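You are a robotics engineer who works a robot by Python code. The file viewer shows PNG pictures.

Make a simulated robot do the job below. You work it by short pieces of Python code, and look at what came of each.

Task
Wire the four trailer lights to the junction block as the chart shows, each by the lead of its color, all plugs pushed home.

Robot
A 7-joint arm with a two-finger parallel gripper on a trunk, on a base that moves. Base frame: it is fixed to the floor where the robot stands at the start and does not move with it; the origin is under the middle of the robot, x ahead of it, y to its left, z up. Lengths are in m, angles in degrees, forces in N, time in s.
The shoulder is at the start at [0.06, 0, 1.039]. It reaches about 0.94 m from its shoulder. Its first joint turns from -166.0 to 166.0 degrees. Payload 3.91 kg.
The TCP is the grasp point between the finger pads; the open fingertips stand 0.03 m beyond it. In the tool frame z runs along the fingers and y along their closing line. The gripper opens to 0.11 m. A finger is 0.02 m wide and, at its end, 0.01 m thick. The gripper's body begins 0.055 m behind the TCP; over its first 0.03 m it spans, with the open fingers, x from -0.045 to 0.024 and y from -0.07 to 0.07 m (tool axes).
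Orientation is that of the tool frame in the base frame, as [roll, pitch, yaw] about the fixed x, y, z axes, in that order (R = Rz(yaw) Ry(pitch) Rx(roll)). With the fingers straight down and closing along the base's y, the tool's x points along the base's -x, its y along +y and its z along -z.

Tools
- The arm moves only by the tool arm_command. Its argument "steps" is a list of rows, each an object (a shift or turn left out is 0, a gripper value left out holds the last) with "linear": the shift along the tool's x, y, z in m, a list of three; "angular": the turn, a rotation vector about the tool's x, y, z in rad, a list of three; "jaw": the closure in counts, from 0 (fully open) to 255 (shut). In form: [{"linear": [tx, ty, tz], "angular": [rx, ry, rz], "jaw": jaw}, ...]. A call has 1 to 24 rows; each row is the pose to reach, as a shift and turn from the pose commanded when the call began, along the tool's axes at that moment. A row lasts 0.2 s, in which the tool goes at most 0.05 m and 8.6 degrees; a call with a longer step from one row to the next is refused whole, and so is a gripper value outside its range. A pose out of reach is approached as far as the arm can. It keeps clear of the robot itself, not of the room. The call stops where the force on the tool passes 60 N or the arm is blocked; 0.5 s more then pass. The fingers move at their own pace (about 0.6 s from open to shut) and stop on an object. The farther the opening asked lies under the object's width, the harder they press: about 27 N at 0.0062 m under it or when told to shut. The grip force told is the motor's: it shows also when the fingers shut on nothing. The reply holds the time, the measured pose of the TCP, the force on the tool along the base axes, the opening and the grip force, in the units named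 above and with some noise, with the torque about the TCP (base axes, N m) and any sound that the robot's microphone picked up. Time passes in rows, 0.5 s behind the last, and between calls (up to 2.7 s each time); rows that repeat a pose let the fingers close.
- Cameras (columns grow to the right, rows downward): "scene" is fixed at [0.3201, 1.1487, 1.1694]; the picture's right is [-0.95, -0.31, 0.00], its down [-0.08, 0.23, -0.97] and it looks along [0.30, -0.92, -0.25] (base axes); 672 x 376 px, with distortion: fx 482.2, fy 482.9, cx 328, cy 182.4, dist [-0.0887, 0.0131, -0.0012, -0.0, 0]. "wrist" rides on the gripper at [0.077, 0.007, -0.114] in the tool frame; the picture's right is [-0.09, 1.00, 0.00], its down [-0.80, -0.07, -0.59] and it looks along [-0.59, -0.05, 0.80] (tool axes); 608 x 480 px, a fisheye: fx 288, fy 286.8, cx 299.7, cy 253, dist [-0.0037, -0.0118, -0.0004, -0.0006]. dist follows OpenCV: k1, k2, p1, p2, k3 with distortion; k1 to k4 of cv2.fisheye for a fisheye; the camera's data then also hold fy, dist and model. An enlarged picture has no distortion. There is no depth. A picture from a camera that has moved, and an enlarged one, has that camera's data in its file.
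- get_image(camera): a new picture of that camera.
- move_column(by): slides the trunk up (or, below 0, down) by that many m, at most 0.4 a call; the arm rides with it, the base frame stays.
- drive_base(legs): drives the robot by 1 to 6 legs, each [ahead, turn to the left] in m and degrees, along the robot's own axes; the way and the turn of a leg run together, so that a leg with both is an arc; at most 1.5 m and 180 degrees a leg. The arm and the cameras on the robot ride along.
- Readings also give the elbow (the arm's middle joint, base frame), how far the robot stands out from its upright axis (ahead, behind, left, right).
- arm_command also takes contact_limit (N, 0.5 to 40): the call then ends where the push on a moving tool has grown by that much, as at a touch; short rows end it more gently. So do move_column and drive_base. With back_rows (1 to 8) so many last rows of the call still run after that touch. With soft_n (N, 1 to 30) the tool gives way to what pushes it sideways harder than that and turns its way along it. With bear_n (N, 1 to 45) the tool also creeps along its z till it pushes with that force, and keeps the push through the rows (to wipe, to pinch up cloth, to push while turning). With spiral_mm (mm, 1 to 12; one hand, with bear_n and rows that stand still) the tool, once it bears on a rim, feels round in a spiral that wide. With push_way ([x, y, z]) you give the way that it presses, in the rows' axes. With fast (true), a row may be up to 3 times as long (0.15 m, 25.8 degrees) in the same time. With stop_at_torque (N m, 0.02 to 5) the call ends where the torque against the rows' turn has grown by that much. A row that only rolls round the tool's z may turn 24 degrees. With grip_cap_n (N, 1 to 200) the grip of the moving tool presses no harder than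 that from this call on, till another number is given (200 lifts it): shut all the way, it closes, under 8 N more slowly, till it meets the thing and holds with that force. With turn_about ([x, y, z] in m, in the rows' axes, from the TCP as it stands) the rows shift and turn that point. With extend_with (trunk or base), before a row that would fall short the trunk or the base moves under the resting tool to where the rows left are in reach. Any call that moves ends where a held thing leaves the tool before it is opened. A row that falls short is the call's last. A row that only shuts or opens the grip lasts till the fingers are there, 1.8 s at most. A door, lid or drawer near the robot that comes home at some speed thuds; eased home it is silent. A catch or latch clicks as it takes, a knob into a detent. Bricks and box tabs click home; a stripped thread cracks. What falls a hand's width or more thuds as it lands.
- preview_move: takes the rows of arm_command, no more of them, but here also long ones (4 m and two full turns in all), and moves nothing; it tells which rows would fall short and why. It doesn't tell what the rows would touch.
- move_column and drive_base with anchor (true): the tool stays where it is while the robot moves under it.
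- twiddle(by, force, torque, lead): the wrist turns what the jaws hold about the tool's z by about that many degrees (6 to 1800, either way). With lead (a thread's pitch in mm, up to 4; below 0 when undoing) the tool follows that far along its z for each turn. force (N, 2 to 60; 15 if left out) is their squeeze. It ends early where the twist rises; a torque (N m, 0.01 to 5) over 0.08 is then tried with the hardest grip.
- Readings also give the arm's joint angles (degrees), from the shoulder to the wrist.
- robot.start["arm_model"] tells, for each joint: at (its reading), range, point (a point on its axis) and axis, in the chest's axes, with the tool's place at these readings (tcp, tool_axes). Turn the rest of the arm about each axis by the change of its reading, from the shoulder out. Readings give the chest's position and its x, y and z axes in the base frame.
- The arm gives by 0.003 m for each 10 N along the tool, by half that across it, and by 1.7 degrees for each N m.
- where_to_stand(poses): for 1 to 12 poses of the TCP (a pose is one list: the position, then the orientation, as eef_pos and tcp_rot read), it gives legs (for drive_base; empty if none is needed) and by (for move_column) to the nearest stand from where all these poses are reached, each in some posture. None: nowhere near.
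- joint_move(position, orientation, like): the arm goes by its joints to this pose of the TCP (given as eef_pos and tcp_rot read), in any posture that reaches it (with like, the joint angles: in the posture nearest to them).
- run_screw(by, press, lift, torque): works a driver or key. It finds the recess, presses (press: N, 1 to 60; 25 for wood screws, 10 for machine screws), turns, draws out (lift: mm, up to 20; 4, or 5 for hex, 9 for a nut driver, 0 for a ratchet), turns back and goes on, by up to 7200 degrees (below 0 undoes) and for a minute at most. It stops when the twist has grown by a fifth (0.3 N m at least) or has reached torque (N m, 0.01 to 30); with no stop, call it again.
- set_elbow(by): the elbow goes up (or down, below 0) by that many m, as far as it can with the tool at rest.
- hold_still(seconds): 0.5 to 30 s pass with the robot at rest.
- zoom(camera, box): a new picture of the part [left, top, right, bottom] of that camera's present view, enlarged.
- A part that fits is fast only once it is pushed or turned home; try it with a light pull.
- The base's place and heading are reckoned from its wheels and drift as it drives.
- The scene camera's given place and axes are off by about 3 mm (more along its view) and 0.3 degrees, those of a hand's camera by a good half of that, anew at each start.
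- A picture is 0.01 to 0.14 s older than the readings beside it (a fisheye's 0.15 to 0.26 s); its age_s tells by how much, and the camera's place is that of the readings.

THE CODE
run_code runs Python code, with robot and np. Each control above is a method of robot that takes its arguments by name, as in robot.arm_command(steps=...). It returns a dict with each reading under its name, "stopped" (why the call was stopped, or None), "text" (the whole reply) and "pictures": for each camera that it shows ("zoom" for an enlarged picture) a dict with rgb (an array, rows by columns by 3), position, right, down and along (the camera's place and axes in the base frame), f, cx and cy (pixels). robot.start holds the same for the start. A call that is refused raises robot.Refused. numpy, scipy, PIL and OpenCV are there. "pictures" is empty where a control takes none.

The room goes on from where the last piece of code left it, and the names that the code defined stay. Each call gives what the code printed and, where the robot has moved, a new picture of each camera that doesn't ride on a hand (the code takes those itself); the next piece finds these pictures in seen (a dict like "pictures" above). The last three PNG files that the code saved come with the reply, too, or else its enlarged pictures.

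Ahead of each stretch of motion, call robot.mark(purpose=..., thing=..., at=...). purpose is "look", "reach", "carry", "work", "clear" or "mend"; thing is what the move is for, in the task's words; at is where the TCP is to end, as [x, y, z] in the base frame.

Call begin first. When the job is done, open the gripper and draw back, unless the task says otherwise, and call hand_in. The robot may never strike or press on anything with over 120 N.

Request:
begin()

```text
The code runs in /workdir/runs/start0.
t: 0.0
eef_pos: [0.3655, 0.1871, 1.1322]
tcp_rot: [-180.0, 0.0, 180.0]
ft_force: [1.0, 0.0, -0.8]
torque: [0.03, 0.0, 0.03]
gripper_width: 0.1101
grip_force: 0.0
joint angles: [-32.0, -3.0, -0.7, 113.1, 0.0, 70.0, 31.4]
elbow: [0.0742, 0.0083, 1.4213]
trunk travel left (down, up): [-0.484, 0.126]
robot x, y, heading: [-0.0014, -0.0006, -0.1]
stands out: [0.42, 0.25, 0.258, 0.258]
chest position: [-0.0008, 0.0003, 1.0395]
chest axes: [[1.0, 0.0, 0.0], [0.0, 1.0, -0.0001], [0.0, 0.0001, 1.0]]
at 0 s; pictures: scene
```

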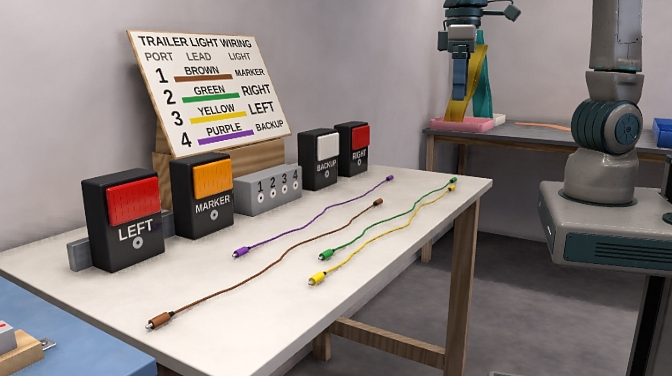

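```python
from PIL import Image
print(robot.start.keys())
for k,v in robot.start.items():
    if k!='pictures': print(k, v)
print({k:{a:b for a,b in v.items() if a!='rgb'} for k,v in robot.start['pictures'].items()})
r=robot.get_image(camera='wrist'); print(r['text'])
w=r['pictures']['wrist']; print({a:b for a,b in w.items() if a!='rgb'})
Image.fromarray(w['rgb']).save('w0.png')
z=robot.zoom(camera='scene',box=[60,10,400,290]); Image.fromarray(z['pictures']['zoom']['rgb']).save('z0.png')
print({a:b for a,b in z['pictures']['zoom'].items() if a!='rgb'}, z['pictures']['zoom']['rgb'].shape)
z=robot.zoom(camera='scene',box=[130,150,480,350]); Image.fromarray(z['pictures']['zoom']['rgb']).save('z1.png')
```

```text
dict_keys(['stopped', 'text', 't', 'eef_pos', 'tcp_rot', 'ft_force', 'torque', 'gripper_width', 'grip_force', 'joint angles', 'elbow', 'trunk travel left (down, up)', 'robot x, y, heading', 'stands out', 'chest position', 'chest axes', 'pictures', 'arm_model'])
stopped None
text t: 0.0
eef_pos: [0.3655, 0.1871, 1.1322]
tcp_rot: [-180.0, 0.0, 180.0]
ft_force: [1.0, 0.0, -0.8]
torque: [0.03, 0.0, 0.03]
gripper_width: 0.1101
grip_force: 0.0
joint angles: [-32.0, -3.0, -0.7, 113.1, 0.0, 70.0, 31.4]
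elbow: [0.0742, 0.0083, 1.4213]
trunk travel left (down, up): [-0.484, 0.126]
robot x, y, heading: [-0.0014, -0.0006, -0.1]
stands out: [0.42, 0.25, 0.258, 0.258]
chest position: [-0.0008, 0.0003, 1.0395]
chest axes: [[1.0, 0.0, 0.0], [0.0, 1.0, -0.0001], [0.0, 0.0001, 1.0]]
t 0.0
eef_pos [0.3655, 0.1871, 1.1322]
tcp_rot [-180.0, 0.0, 180.0]
ft_force [1.0, 0.0, -0.8]
torque [0.03, 0.0, 0.03]
gripper_width 0.1101
grip_force 0.0
joint angles [-32.0, -3.0, -0.7, 113.1, 0.0, 70.0, 31.4]
elbow [0.0742, 0.0083, 1.4213]
trunk travel left (down, up) [-0.484, 0.126]
robot x, y, heading [-0.0014, -0.0006, -0.1]
stands out [0.42, 0.25, 0.258, 0.258]
chest position [-0.0008, 0.0003, 1.0395]
chest axes [[1.0, 0.0, 0.0], [0.0, 1.0, -0.0001], [0.0, 0.0001, 1.0]]
arm_model {'at': [-31.99, -3.05, -0.66, 113.09, -0.04, 69.95, 31.35], 'range': [[-164.0, 164.0], [-84.0, 118.0], [-147.0, 147.0], [2.0, 147.0], [-164.0, 164.0], [-115.0, 115.0], [-172.0, 172.0]], 'point': [[0.06, -0.0001, -0.1599], [0.06, -0.0001, 0.0001], [0.0548, -0.0034, 0.1139], [0.0751, 0.0088, 0.3815], [0.176, 0.0702, 0.3787], [0.367, 0.1866, 0.2971], [0.367, 0.1866, 0.2271]], 'axis': [[0.0, 0.0001, -1.0], [-0.5298, 0.8481, 0.0001], [-0.0451, -0.0283, 0.9986], [-0.5201, 0.8541, 0.0007], [0.8023, 0.4888, -0.3427], [-0.5203, 0.854, 0.0], [0.0001, 0.0001, -1.0]], 'slides': [False, False, False, False, False, False, False], 'tcp': [0.367, 0.1866, 0.0921], 'tool_axes': [[-1.0, 0.0, -0.0001], [0.0, 1.0, 0.0001], [0.0001, 0.0001, -1.0]]}
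{'scene': {'position': array([0.3201, 1.1487, 1.1694]), 'right': array([-0.9516, -0.3074,  0.    ]), 'down': array([-0.0756,  0.2341, -0.9693]), 'along': array([ 0.298 , -0.9223, -0.246 ]), 'f': 482.2, 'cx': 328.0, 'cy': 182.4, 'fy': 482.9, 'dist': array([-0.0887,  0.0131, -0.0012, -0.    ,  0.    ]), 'model': 'radial', 'age_s': 0.022}, 'wrist': {'position': array([0.2901, 0.1946, 1.2457]), 'right': array([ 8.750e-02,  9.961e-01, -3.000e-04]), 'down': array([ 0.8011, -0.0703,  0.5944]), 'along': array([ 0.592 , -0.0522, -0.8042]), 'f': 288.0, 'cx': 299.7, 'cy': 253.0, 'fy': 286.8, 'dist': array([-0.0037, -0.0118, -0.0004, -0.0006]), 'model': 'fisheye', 'age_s': 0.19}}
taken
{'position': array([0.2901, 0.1946, 1.2457]), 'right': array([ 8.750e-02,  9.961e-01, -3.000e-04]), 'down': array([ 0.8011, -0.0703,  0.5944]), 'along': array([ 0.592 , -0.0522, -0.8042]), 'f': 288.0, 'cx': 299.7, 'cy': 253.0, 'fy': 286.8, 'dist': array([-0.0037, -0.0118, -0.0004, -0.0006]), 'model': 'fisheye', 'age_s': 0.19}
{'position': array([0.3201, 1.1487, 1.1694]), 'right': array([-0.9516, -0.3074,  0.    ]), 'down': array([-0.0756,  0.2341, -0.9693]), 'along': array([ 0.298 , -0.9223, -0.246 ]), 'f': 627.9, 'cx': 469.7, 'cy': 232.6, 'age_s': 0.022} (378, 672, 3)
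at 0 s; pictures: w0.png, z0.png, z1.png
```

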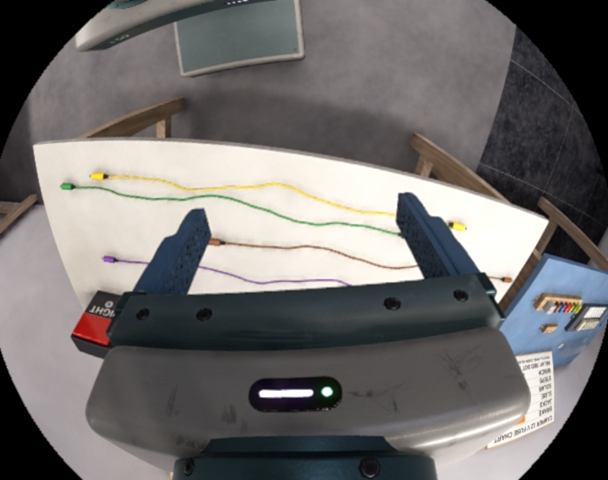

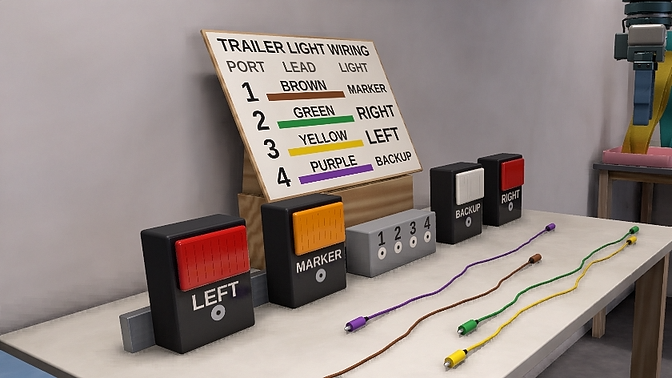

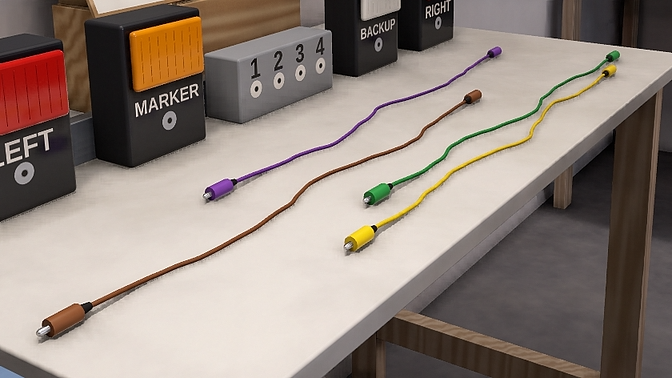

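```python
import cv2
from scipy.spatial.transform import Rotation as Rot
def ray(p,u,v):
    f=p['f']; fy=p.get('fy',f)
    K=np.array([[f,0,p['cx']],[0,fy,p['cy']],[0,0,1.]])
    pt=np.array([[[u,v]]],float)
    if p.get('model')=='fisheye':
        xd=(u-p['cx'])/f; yd=(v-p['cy'])/fy; td=np.hypot(xd,yd); k=p['dist']; t=td
        for _ in range(20):
            t=td/(1+k[0]*t**2+k[1]*t**4+k[2]*t**6+k[3]*t**8)
        s=np.sin(t)/max(td,1e-9)
        d=np.array([xd*s,yd*s,np.cos(t)])
    elif p.get('model')=='radial':
        x,y=cv2.undistortPoints(pt,K,np.array(p['dist']))[0,0]; d=np.array([x,y,1])
    else:
        d=np.array([(u-p['cx'])/f,(v-p['cy'])/fy,1])
    w=d[0]*np.array(p['right'])+d[1]*np.array(p['down'])+d[2]*np.array(p['along'])
    return np.array(p['position'],float), w/np.linalg.norm(w)
def proj(p,X):
    X=np.array(X,float)-p['position']
    x,y,z=X@p['right'],X@p['down'],X@p['along']
    f=p['f']; fy=p.get('fy',f)
    if p.get('model')=='fisheye':
        r=np.hypot(x,y); t=np.arctan2(r,z); k=p['dist']; td=t*(1+k[0]*t**2+k[1]*t**4+k[2]*t**6+k[3]*t**8)
        a,b=x/r*td,y/r*td
    elif p.get('model')=='radial':
        a,b=x/z,y/z; k1,k2,p1,p2,k3=p['dist']; r2=a*a+b*b; c=1+k1*r2+k2*r2**2+k3*r2**3
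        a,b=a*c+2*p1*a*b+p2*(r2+2*a*a), b*c+p1*(r2+2*b*b)+2*p2*a*b
    else: a,b=x/z,y/z
    return np.array([a*f+p['cx'],b*fy+p['cy']])
def tri(rays):
    A=np.zeros((3,3));b=np.zeros(3)
    for o,d in rays:
        M=np.eye(3)-np.outer(d,d);A+=M;b+=M@o
    X=np.linalg.solve(A,b)
    return X,[float(np.linalg.norm(np.cross(X-o,d))) for o,d in rays]
def onz(p,u,v,z):
    o,d=ray(p,u,v); return o+d*(z-o[2])/d[2]
def zm(cam,box,name=None):
    z=robot.zoom(camera=cam,box=[int(round(b)) for b in box])['pictures']['zoom']
    if name: Image.fromarray(z['rgb']).save(name)
    return z
np.set_printoptions(precision=4,suppress=True)
S0=robot.start['pictures']['scene']; W0=w
za=zm('scene',[215,155,327,218],'z0.png')
zb=zm('scene',[105,185,245,265],'z1.png')
zc=zm('scene',[285,125,397,188],'z2.png')
for (a,b) in [((157,321),(500,279)),((317,279),(458,226)),((452,186),(97,176)),((454,180),(67,186)),((389,178),(108,259)),((378,202),(215,242))]:
    print(tri([ray(S0,*a),ray(W0,*b)]))
```

```text
(array([0.7334, 0.6521, 0.8137]), [0.001857529736738201, 0.0018575297367383016])
(array([0.5598, 0.4697, 0.8257]), [0.001807419340471874, 0.0018074193404716793])
(array([ 0.3892, -0.1783,  0.8335]), [0.0011238638165308196, 0.001123863816530752])
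(array([ 0.3906, -0.2753,  0.8279]), [0.002217889270359732, 0.002217889270359807])
(array([ 0.5797, -0.2543,  0.8241]), [0.00024817060455025635, 0.000248170604550569])
(array([0.5565, 0.0181, 0.8289]), [0.002011343343449889, 0.0020113433434497136])
at 0 s; pictures: z0.png, z1.png, z2.png
```

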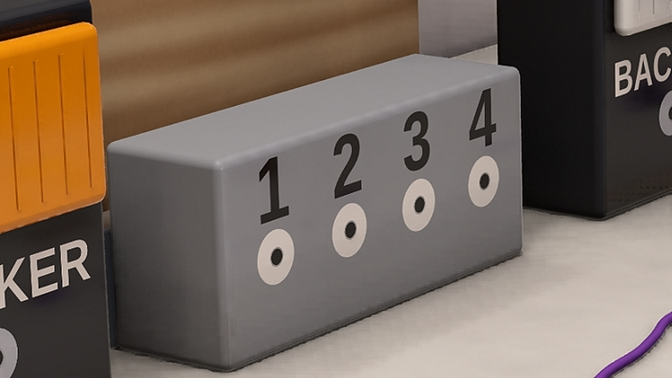

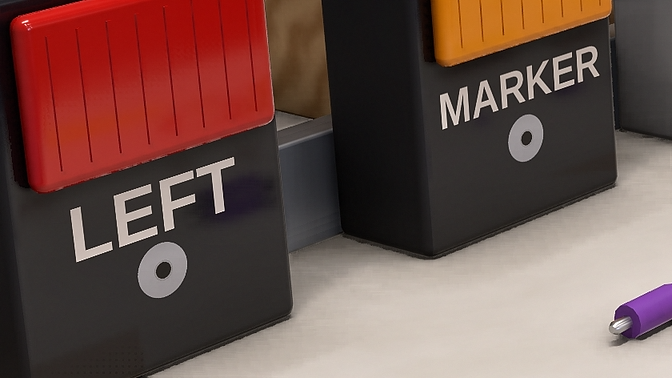

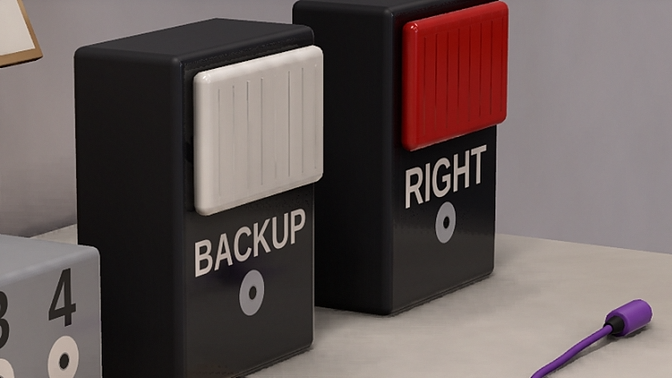

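```python
def zat(cam,u,v,k=6):
    W,H=(672,376) if cam=='scene' else (608,480)
    w_,h_=W/k/2,H/k/2
    u=min(max(u,w_),W-w_); v=min(max(v,h_),H-h_)
    return zm(cam,[u-w_,v-h_,u+w_,v+h_])
def mosaic(ims,name,cols=2):
    h=max(i.shape[0] for i in ims); w_=max(i.shape[1] for i in ims)
    rows=(len(ims)+cols-1)//cols
    M=np.zeros((rows*h,cols*w_,3),np.uint8)
    for k,i in enumerate(ims):
        M[(k//cols)*h:(k//cols)*h+i.shape[0],(k%cols)*w_:(k%cols)*w_+i.shape[1]]=i
    Image.fromarray(M).save(name)
sp={'brL':(157,321),'yeL':(317,279),'grL':(326,255),'puL':(241,252),'brR':(378,202),'puR':(389,178),'yeR':(452,184)}
ZS={k:zat('scene',*v) for k,v in sp.items()}
mosaic([ZS[k]['rgb'] for k in ['brL','yeL','grL','puL']],'m0.png')
mosaic([ZS[k]['rgb'] for k in ['brR','puR','yeR']],'m1.png')
wp={'brL':(500,279),'yeL':(458,226),'yeR':(85,180),'puR':(108,259),'brR':(215,242)}
ZW={k:zat('wrist',*v) for k,v in wp.items()}
mosaic([ZW[k]['rgb'] for k in wp],'m2.png',3)
for k in ZW: print(k,{a:b for a,b in ZW[k].items() if a!='rgb'},ZW[k]['rgb'].shape)
for k in ZS: print(k,{a:b for a,b in ZS[k].items() if a in('f','cx','cy')},ZS[k]['rgb'].shape)
```

```text
brL {'position': array([0.2901, 0.1946, 1.2457]), 'right': array([ 0.0875,  0.9961, -0.0003]), 'down': array([ 0.8011, -0.0703,  0.5944]), 'along': array([ 0.592 , -0.0522, -0.8042]), 'f': 894.3, 'cx': -511.9, 'cy': 186.4, 'age_s': 0.19} (608, 608, 3)
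yeL {'position': array([0.2901, 0.1946, 1.2457]), 'right': array([ 0.0875,  0.9961, -0.0003]), 'down': array([ 0.8011, -0.0703,  0.5944]), 'along': array([ 0.592 , -0.0522, -0.8042]), 'f': 1149.9, 'cx': -450.3, 'cy': 441.7, 'age_s': 0.19} (608, 608, 3)
yeR {'position': array([0.2901, 0.1946, 1.2457]), 'right': array([ 0.0875,  0.9961, -0.0003]), 'down': array([ 0.8011, -0.0703,  0.5944]), 'along': array([ 0.592 , -0.0522, -0.8042]), 'f': 708.4, 'cx': 1064.2, 'cy': 577.2, 'age_s': 0.19} (608, 608, 3)
puR {'position': array([0.2901, 0.1946, 1.2457]), 'right': array([ 0.0875,  0.9961, -0.0003]), 'down': array([ 0.8011, -0.0703,  0.5944]), 'along': array([ 0.592 , -0.0522, -0.8042]), 'f': 975.9, 'cx': 1127.9, 'cy': 275.4, 'age_s': 0.19} (608, 608, 3)
brR {'position': array([0.2901, 0.1946, 1.2457]), 'right': array([ 0.0875,  0.9961, -0.0003]), 'down': array([ 0.8011, -0.0703,  0.5944]), 'along': array([ 0.592 , -0.0522, -0.8042]), 'f': 1524.3, 'cx': 787.5, 'cy': 368.6, 'age_s': 0.19} (608, 608, 3)
brL {'f': 2735.4, 'cx': 1330.4, 'cy': -616.2} (378, 672, 3)
yeL {'f': 2869.0, 'cx': 402.2, 'cy': -389.3} (378, 672, 3)
grL {'f': 2875.8, 'cx': 347.7, 'cy': -245.8} (378, 672, 3)
puL {'f': 2849.0, 'cx': 855.4, 'cy': -226.0} (378, 672, 3)
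brR {'f': 2878.1, 'cx': 35.8, 'cy': 71.2} (378, 672, 3)
puR {'f': 2875.8, 'cx': -29.7, 'cy': 214.9} (378, 672, 3)
yeR {'f': 2837.9, 'cx': -401.2, 'cy': 178.5} (378, 672, 3)
at 0 s; pictures: m0.png, m1.png, m2.png
```

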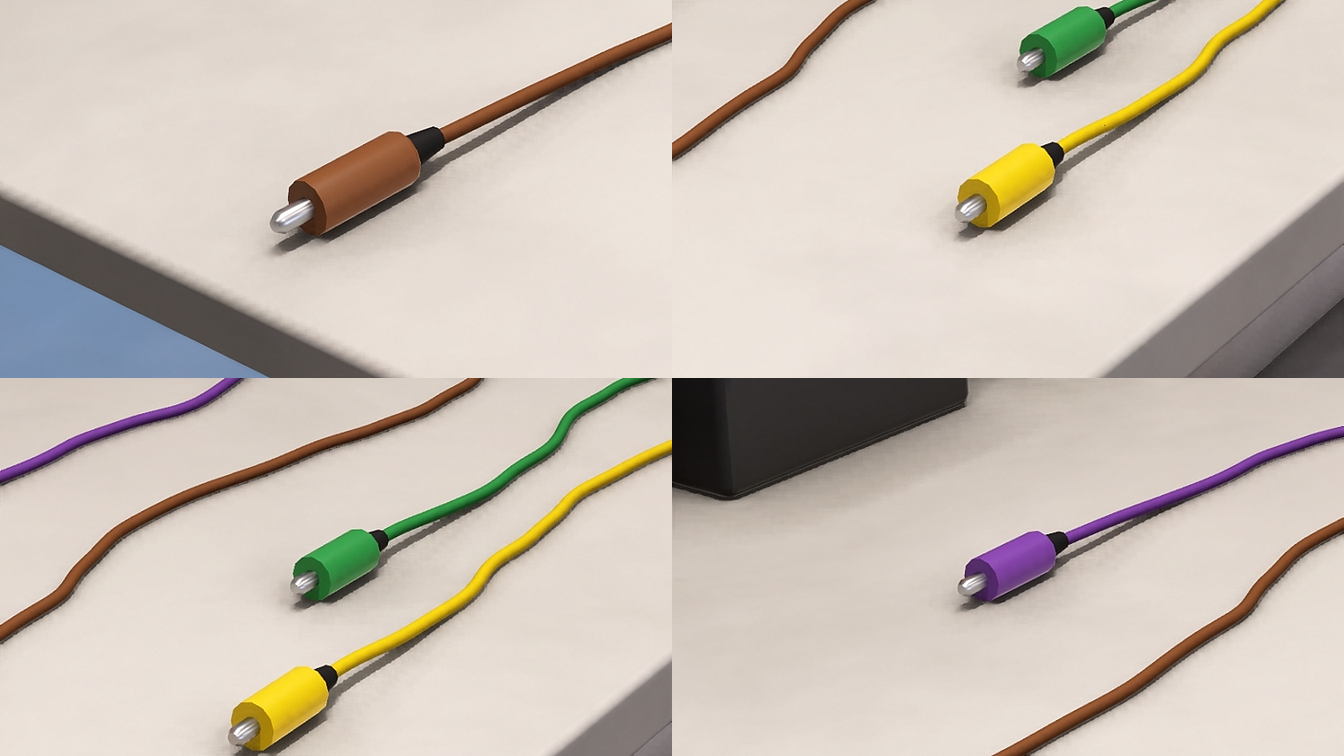

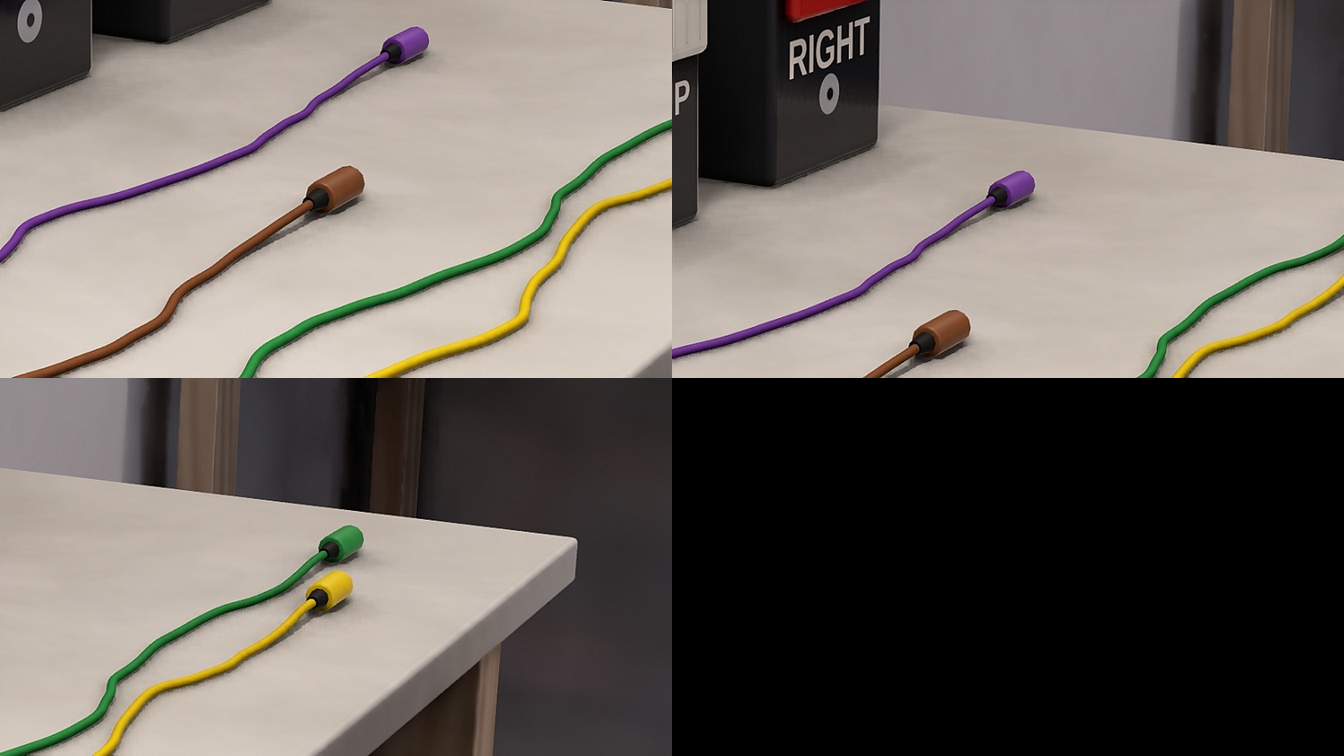

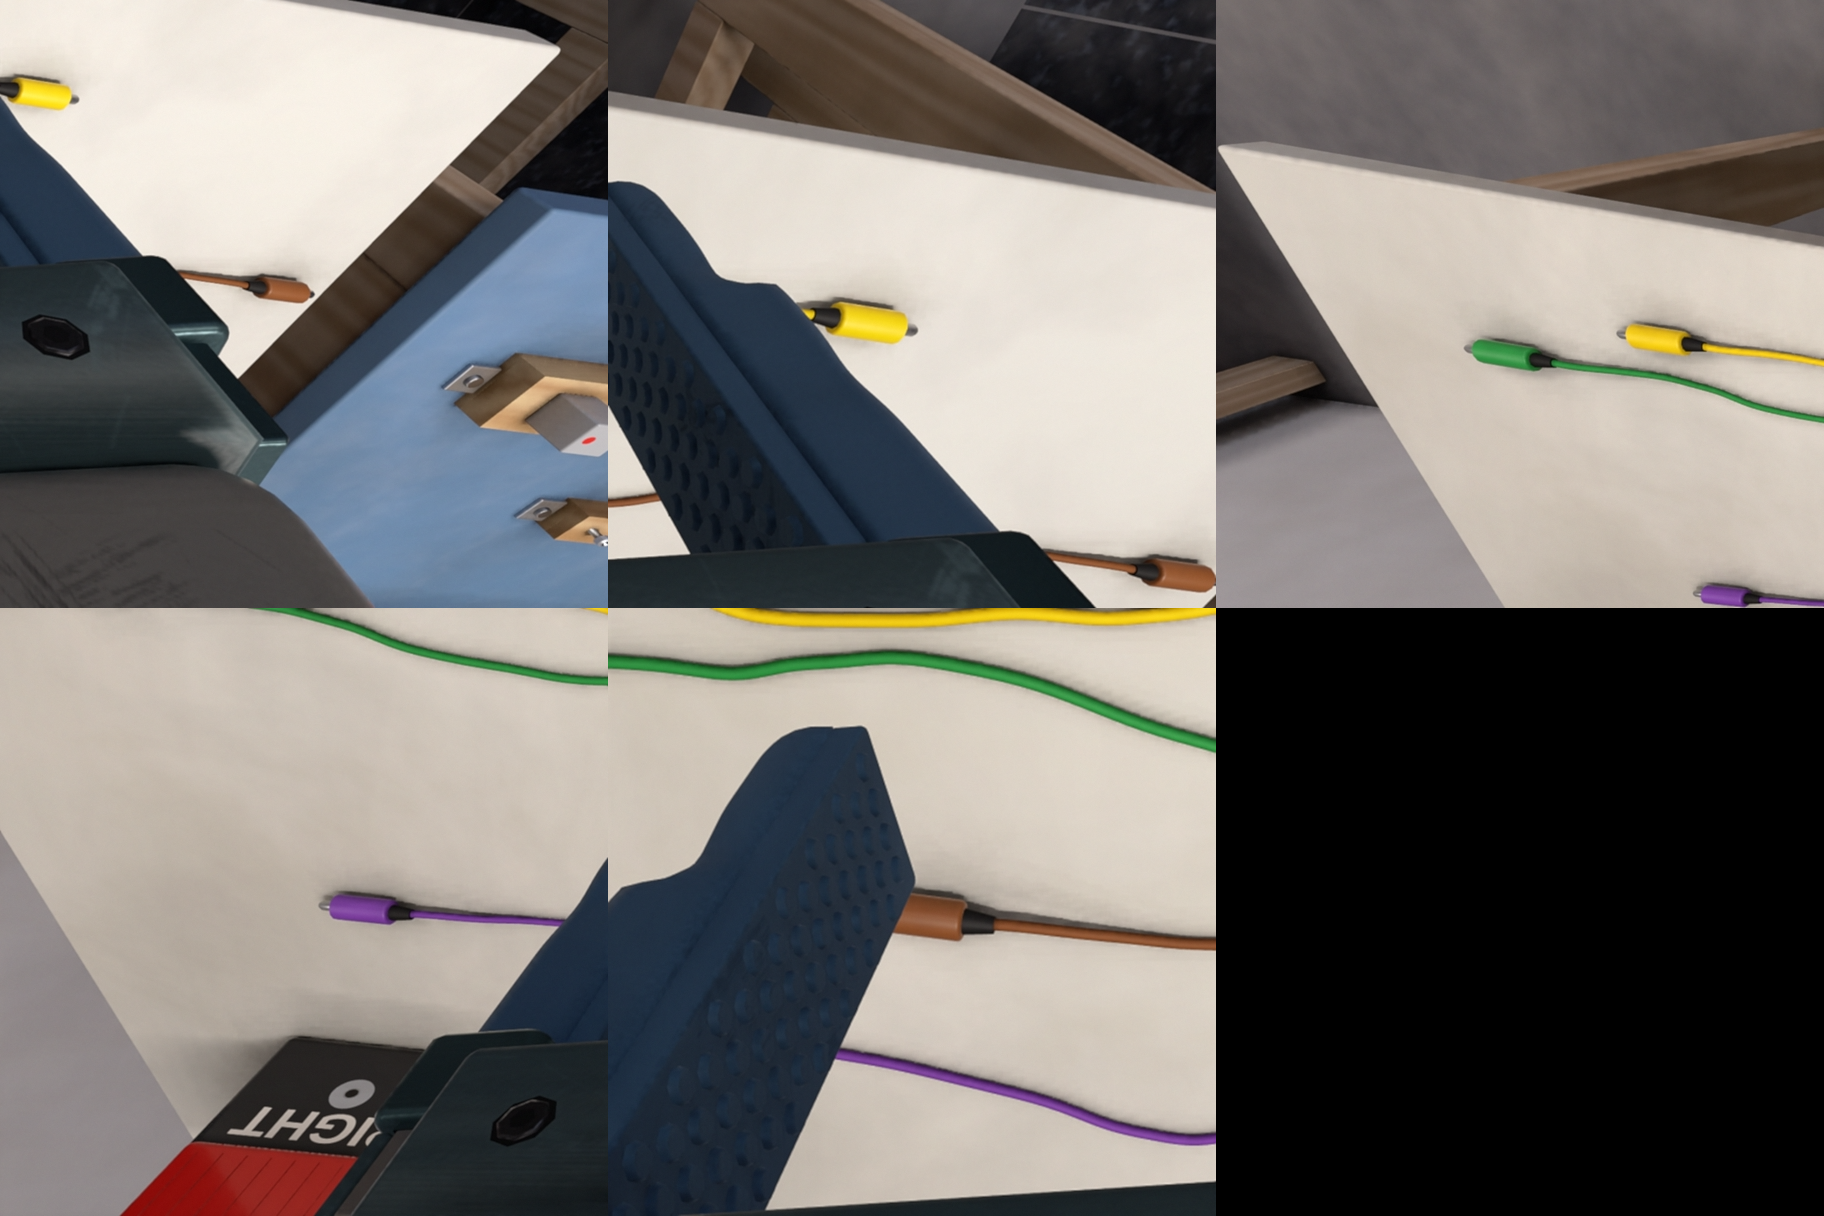

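```python
T={}
T['brL tip']=tri([ray(ZS['brL'],273,224),ray(ZW['brL'],314,295)])
T['brL boot']=tri([ray(ZS['brL'],442,136),ray(ZW['brL'],248,286)])
T['yeL tip']=tri([ray(ZS['yeL'],287,215),ray(ZW['yeL'],310,331)])
T['yeL boot']=tri([ray(ZS['yeL'],389,150),ray(ZW['yeL'],206,316)])
T['yeR boot']=tri([ray(ZS['yeR'],311,225),ray(ZW['yeR'],490,347)])
T['grR boot']=tri([ray(ZS['yeR'],323,177),ray(ZW['yeR'],337,362)])
T['puR boot']=tri([ray(ZS['puR'],321,200),ray(ZW['puR'],412,306)])
T['brR boot']=tri([ray(ZS['brR'],308,205),ray(ZW['brR'],387,317)])
T['RIGHT']=tri([ray(ZS['puR'],157,93),ray(ZW['puR'],351,485)])
T['RIGHT corner']=tri([ray(ZS['puR'],205,147),ray(ZW['puR'],296,429)])
T['corner']=tri([ray(ZS['yeR'],577,162),ray(ZW['yeR'],3,148)])
for k,v in T.items(): print(k,v)
for zt in (0.815,0.82):
  print(zt)
  for n,p,uv in [('blockFL',za,(229,371)),('blockFR',za,(523,254)),('blockBL',za,(115,348)),('LEFT FR',zb,(293,316)),('MARK FL',zb,(432,257)),('MARK FR',zb,(617,184)),('BACK FR',zc,(313,347)),('RIGHT FL',zc,(390,315)),('RIGHT FR',zc,(494,274))]:
    print(n,onz(p,*uv,zt))
```

```text
brL tip (array([0.7286, 0.6851, 0.8262]), [0.001842723566559983, 0.0018427235665604642])
brL boot (array([0.7158, 0.6392, 0.8266]), [0.0023121931000534266, 0.0023121931000534292])
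yeL tip (array([0.5662, 0.4918, 0.8269]), [0.0019355718013680876, 0.0019355718013681958])
yeL boot (array([0.5535, 0.4457, 0.8276]), [0.0027582085723180856, 0.0027582085723179763])
yeR boot (array([ 0.3978, -0.1568,  0.8265]), [0.0018233048618099858, 0.0018233048618099257])
grR boot (array([ 0.399 , -0.2544,  0.8257]), [0.0015226886035492057, 0.0015226886035491494])
puR boot (array([ 0.5823, -0.223 ,  0.8267]), [0.0022974666192603272, 0.0022974666192604057])
brR boot (array([0.5636, 0.0364, 0.8262]), [0.001936077879351581, 0.0019360778793514775])
RIGHT (array([ 0.6842, -0.2951,  0.8597]), [0.001510537968795387, 0.0015105379687954236])
RIGHT corner (array([ 0.6714, -0.3491,  0.8205]), [0.0028362344489443595, 0.0028362344489445052])
corner (array([ 0.279 , -0.3573,  0.8179]), [0.0021337718658972146, 0.0021337718658972146])
0.815
blockFL [0.815  0.1864 0.815 ]
blockFR [ 0.7648 -0.0034  0.815 ]
blockBL [0.8716 0.1741 0.815 ]
LEFT FR [0.8778 0.4359 0.815 ]
MARK FL [0.8613 0.3607 0.815 ]
MARK FR [0.8312 0.2495 0.815 ]
BACK FR [ 0.7213 -0.1823  0.815 ]
RIGHT FL [ 0.7027 -0.259   0.815 ]
RIGHT FR [ 0.6735 -0.3691  0.815 ]
0.82
blockFL [0.808 0.2   0.82 ]
blockFR [0.7586 0.0129 0.82  ]
blockBL [0.8638 0.1878 0.82  ]
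LEFT FR [0.87  0.446 0.82 ]
MARK FL [0.8536 0.3718 0.82  ]
MARK FR [0.824  0.2622 0.82  ]
BACK FR [ 0.7156 -0.1635  0.82  ]
RIGHT FL [ 0.6973 -0.2392  0.82  ]
RIGHT FR [ 0.6685 -0.3477  0.82  ]
at 0 s; pictures: none, as the robot has not moved
```

```python
ZT=0.8195
pts=np.array([onz(p,*uv,ZT) for p,uv in [(za,(229,371)),(za,(523,254)),(zb,(293,316)),(zb,(432,257)),(zb,(617,184)),(zc,(313,347)),(zc,(390,315)),(zc,(494,274))]])
c=pts.mean(0); u_,s_,vt=np.linalg.svd(pts-c); tdir=vt[0]*np.sign(vt[0][1]); ndir=np.array([tdir[1],-tdir[0],0])
print(c,tdir,ndir,np.degrees(np.arctan2(ndir[1],ndir[0])),(pts-c)@ndir)
def onplane(p,u,v,c,n):
    o,d=ray(p,u,v); return o+d*((c-o)@n)/(d@n)
SOCKPIX={'1':(za,(276,257)),'2':(za,(350.5,230)),'3':(za,(419,205)),'4':(za,(484.5,181)),'LEFT':(zb,(163.5,270)),'MARKER':(zb,(527,138)),'BACKUP':(zc,(252,293)),'RIGHT':(zc,(446,222))}
SK={k:onplane(p,*uv,c,ndir) for k,(p,uv) in SOCKPIX.items()}
for k,v in SK.items(): print(k,v,(v-c)@tdir)
ZP=0.8267
PL={}
for k,tip,boot in [('brL',(273,224),(442,136)),('yeL',(287,215),(389,150)),('grL',(294,209),(386,158)),('puL',(288,211),(394,161))]:
    a=onz(ZS[k],*tip,ZP); b=onz(ZS[k],*boot,ZP); PL[k]=(a,b)
for k,z_,tip,boot in [('yeR','yeR',(401,334),(490,347)),('grR','yeR',(249,348),(337,362)),('puR','puR',(319,297),(412,306))]:
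    a=onz(ZW[z_],*tip,ZP); b=onz(ZW[z_],*boot,ZP); PL[k]=(a,b)
b=onz(ZW['brR'],387,317,ZP); a=onz(ZW['brR'],297,306,ZP); PL['brR']=(b+(a-b)/np.linalg.norm(a-b)*0.048,b)
for k,(a,b) in PL.items(): print(k,a,b,np.linalg.norm(a-b),np.degrees(np.arctan2(*(a-b)[[1,0]])), 'table coords n,t',(a-c)@ndir,(a-c)@tdir)
# top view
def projN(p,X):
    X=X-p['position']; x,y,z=X@p['right'],X@p['down'],X@p['along']
    f=p['f']; fy=p.get('fy',f)
    if p.get('model')=='fisheye':
        r=np.hypot(x,y)+1e-12; t=np.arctan2(r,z); k=p['dist']; td=t*(1+k[0]*t**2+k[1]*t**4+k[2]*t**6+k[3]*t**8); a,b=x/r*td,y/r*td
    elif p.get('model')=='radial':
        a,b=x/z,y/z; k1,k2,p1,p2,k3=p['dist']; r2=a*a+b*b; cc=1+k1*r2+k2*r2**2+k3*r2**3
        a,b=a*cc+2*p1*a*b+p2*(r2+2*a*a), b*cc+p1*(r2+2*b*b)+2*p2*a*b
    else: a,b=x/z,y/z
    return np.stack([a*f+p['cx'],b*fy+p['cy']],-1)
C0=c.copy()
def topview(p,z=0.823,res=0.001):
    ns=np.arange(0.1,-0.5,-res); ts=np.arange(0.7,-0.55,-res)
    X=C0[None,None]+ns[:,None,None]*ndir+ts[None,:,None]*tdir; X[...,2]=z
    uv=projN(p,X).astype(np.float32)
    return cv2.remap(p['rgb'],uv[...,0],uv[...,1],cv2.INTER_CUBIC)
mosaic([topview(S0),topview(W0)],'m0.png',1)
```

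```text
[0.7751 0.0662 0.8195] [0.2469 0.969  0.    ] [ 0.969  -0.2469  0.    ] -14.292520492466684 [-0.0001 -0.0018 -0.0008  0.0017  0.      0.0001  0.001  -0.0001]
1 [0.8014 0.1694 0.8578] 0.10647835809909331
2 [0.7899 0.1244 0.8578] 0.06000501879937931
3 [0.7787 0.0802 0.8579] 0.01439863340815098
4 [0.7672 0.0352 0.858 ] -0.03204528325319818
LEFT [0.8853 0.4989 0.8578] 0.4464315936330105
MARKER [0.8385 0.3149 0.8578] 0.2565836968031245
BACKUP [ 0.73   -0.111   0.8579] -0.1828603205240933
RIGHT [ 0.6829 -0.2959  0.8583] -0.37373348373350224
brL [0.7251 0.6876 0.8267] [0.7121 0.6418 0.8267] 0.047607709619623274 74.10140977777249 table coords n,t -0.20183267848886924 0.5897926596126583
yeL [0.5639 0.4935 0.8267] [0.5507 0.4469 0.8267] 0.04842669864355968 74.18140819182915 table coords n,t -0.31013379951085746 0.36190008955936226
grL [0.5809 0.3938 0.8267] [0.5665 0.3473 0.8267] 0.048673182513609664 72.82787946778681 table coords n,t -0.26912066586570454 0.2694766157600059
puL [0.7333 0.4322 0.8267] [0.721  0.3858 0.8267] 0.04798519183583963 75.13588610356179 table coords n,t -0.13082498512211824 0.34431613398907573
yeR [ 0.3878 -0.2047  0.8267] [ 0.3997 -0.157   0.8267] 0.04914556604549048 -103.96742812538045 table coords n,t -0.30842944242091697 -0.35818302664971025
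grR [ 0.3877 -0.2999  0.8267] [ 0.4003 -0.2537  0.8267] 0.047859785113780445 -105.17210777479667 table coords n,t -0.28499985054794386 -0.4504719611096216
puR [ 0.5747 -0.2713  0.8267] [ 0.5851 -0.2243  0.8267] 0.048191886818551716 -102.42232816694235 table coords n,t -0.11083757183269906 -0.3766122746022519
brR [ 0.5542 -0.0104  0.8267] [0.5656 0.0362 0.8267] 0.047999999999999994 -103.63887723522727 table coords n,t -0.19510631180373442 -0.12881551864175497
at 0 s; pictures: m0.png
```

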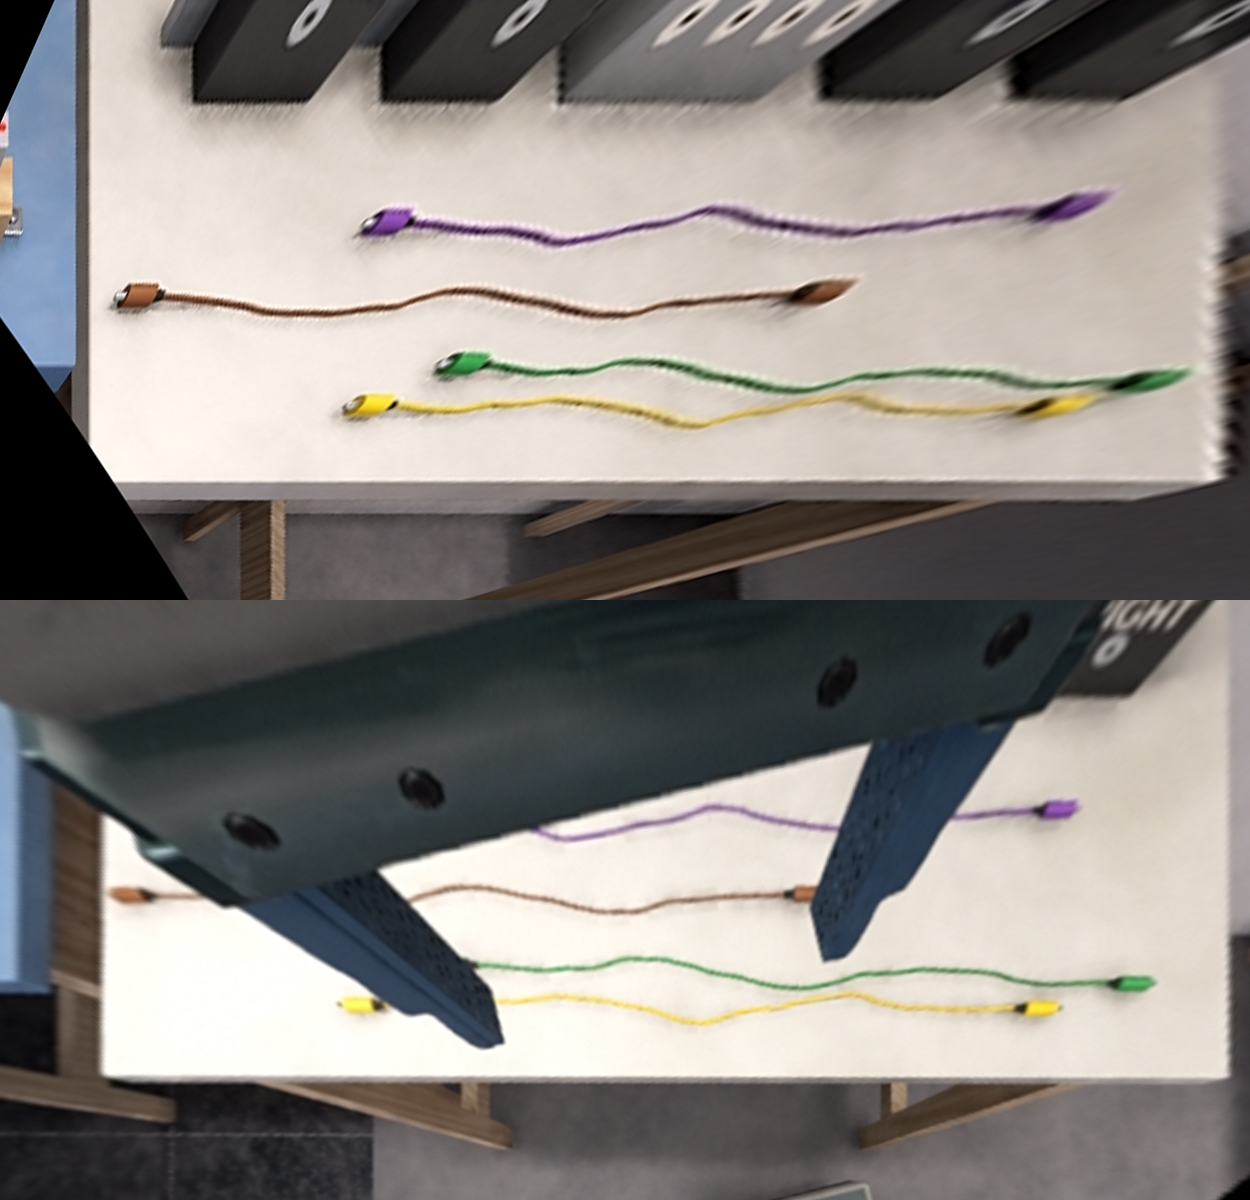

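```python
g1=zm('scene',[380,0,580,112],'z0.png')
im=g1['rgb'].copy()
p0=np.array(robot.start['eef_pos'])
for dz in np.arange(-0.03,0.22,0.02):
    for dx in np.arange(-0.14,0.09,0.02):
        u,v=proj(g1,p0+[dx,0,dz]); cv2.circle(im,(int(round(u)),int(round(v))),1,(255,0,0) if abs(dx)>1e-6 else (0,255,0),-1)
Image.fromarray(cv2.resize(im,None,fx=2,fy=2,interpolation=cv2.INTER_CUBIC)).save('z0.png')
g2=zm('scene',[50,150,270,280]); Image.fromarray(cv2.resize(g2['rgb'],None,fx=2,fy=2,interpolation=cv2.INTER_CUBIC)).save('z1.png')
```

```text
at 0 s; pictures: z0.png, z1.png
```

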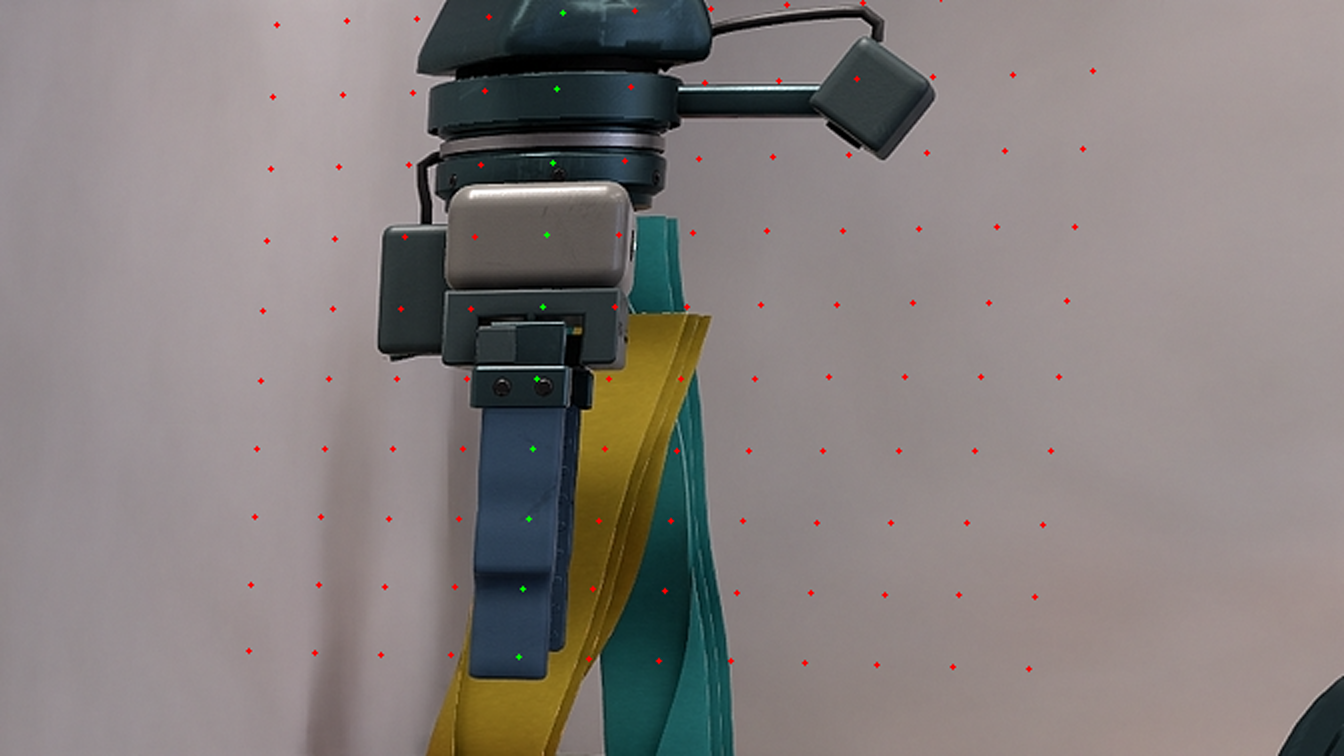

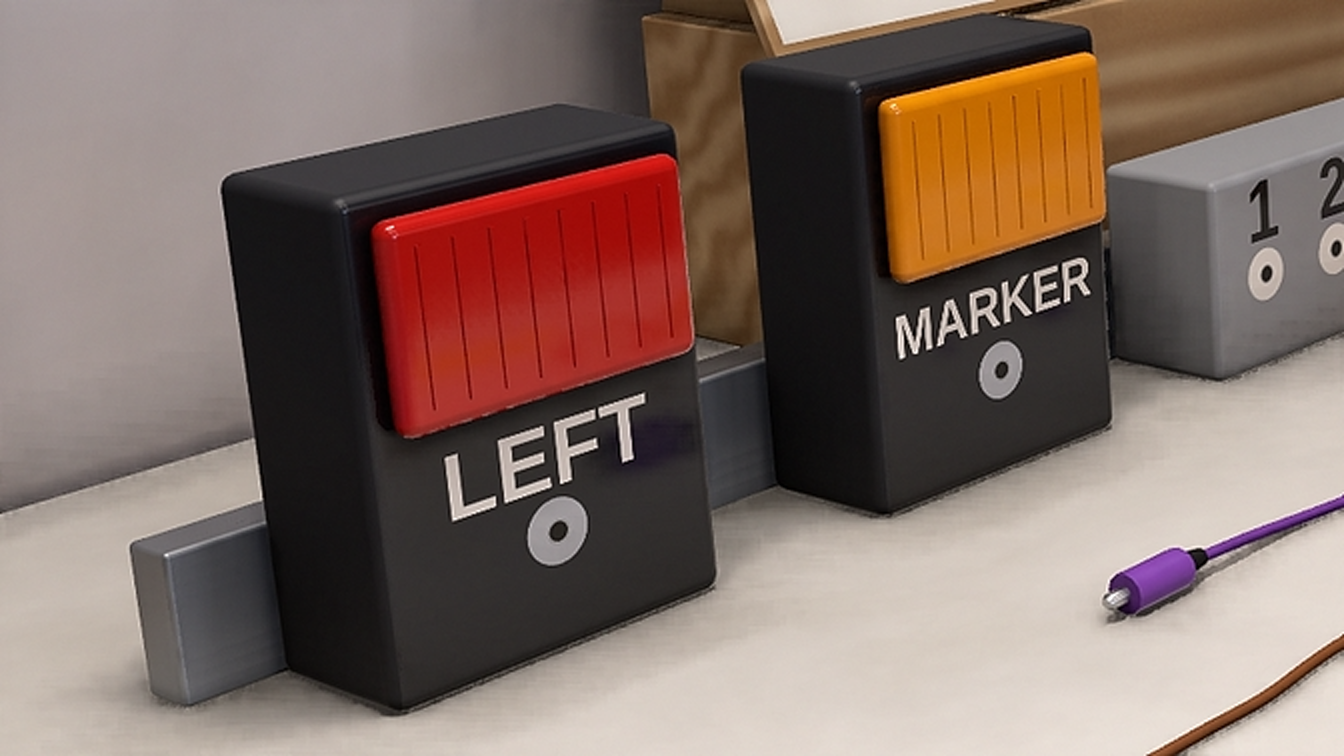

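```python
TH=np.radians(30)
def Rtool(psi,th=None):
    th=TH if th is None else th
    z=np.array([np.sin(th)*np.cos(psi),np.sin(th)*np.sin(psi),-np.cos(th)])
    y=np.array([-np.sin(psi),np.cos(psi),0]); return np.stack([np.cross(y,z),y,z],1)
def rpy(R): return Rot.from_matrix(R).as_euler('xyz',degrees=True)
def Rof(r): return Rot.from_euler('xyz',r,degrees=True).as_matrix()
def hv(psi): return np.array([np.cos(psi),np.sin(psi),0])
UP=np.array([0,0,1.])
def tcp_for_tip(tip,psi,back=0.015,low=0.006):
    # front corner of the finger 'back' behind the pin tip; lowest corner 'low' under the plug axis
    fwd=0.03*np.sin(TH)+0.01*np.cos(TH); dn=0.03*np.cos(TH)+0.01*np.sin(TH)
    return np.array(tip)-hv(psi)*(back+fwd)+UP*(dn-low)
PSI=np.arctan2(ndir[1],ndir[0])
poses={}
for k,(a,b) in PL.items():
    psi=np.arctan2(*(a-b)[[1,0]]); poses[k]=(tcp_for_tip(a,psi),Rtool(psi))
for k,s in SK.items(): poses[k]=(tcp_for_tip(s+ndir*0.01,PSI),Rtool(PSI))
sel=['brL','yeL','grL','puL','yeR','grR','puR','brR','LEFT','RIGHT','1','4']
r=robot.where_to_stand(poses=[[float(x) for x in list(poses[k][0])+list(rpy(poses[k][1]))] for k in sel]); print(r['text'])
# lens
print('light top',onplane(g2,340/2,205/2,C0,ndir), 'lens bottom-left back', onplane(g2,396/2,430/2,C0,ndir))
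for pr in (0.004,0.008,0.012):
    a=onplane(g2,408/2,436/2,C0-ndir*pr,ndir); b=onplane(g2,694/2,350/2,C0-ndir*pr,ndir); print(pr,a,b,((a+b)/2-C0)@tdir)
g3=zm('wrist',[60,0,360,200],'z0.png')
g4=zm('scene',[440,130,672,376],'z1.png')
```

```text
legs: [[0.0, 56.3], [0.2704, 0.0], [0.0, -56.3]]
by: 0.0
light top [0.8997 0.5554 0.9753] lens bottom-left back [0.8976 0.547  0.9056]
0.004 [0.8935 0.547  0.9042] [0.8684 0.4486 0.903 ] 0.44432912675901454
0.008 [0.8902 0.5504 0.9057] [0.8653 0.4526 0.9045] 0.44712557962031707
0.012 [0.887  0.5538 0.9072] [0.8622 0.4566 0.906 ] 0.4499220324816195
at 0 s; pictures: scene, z0.png, z1.png
```

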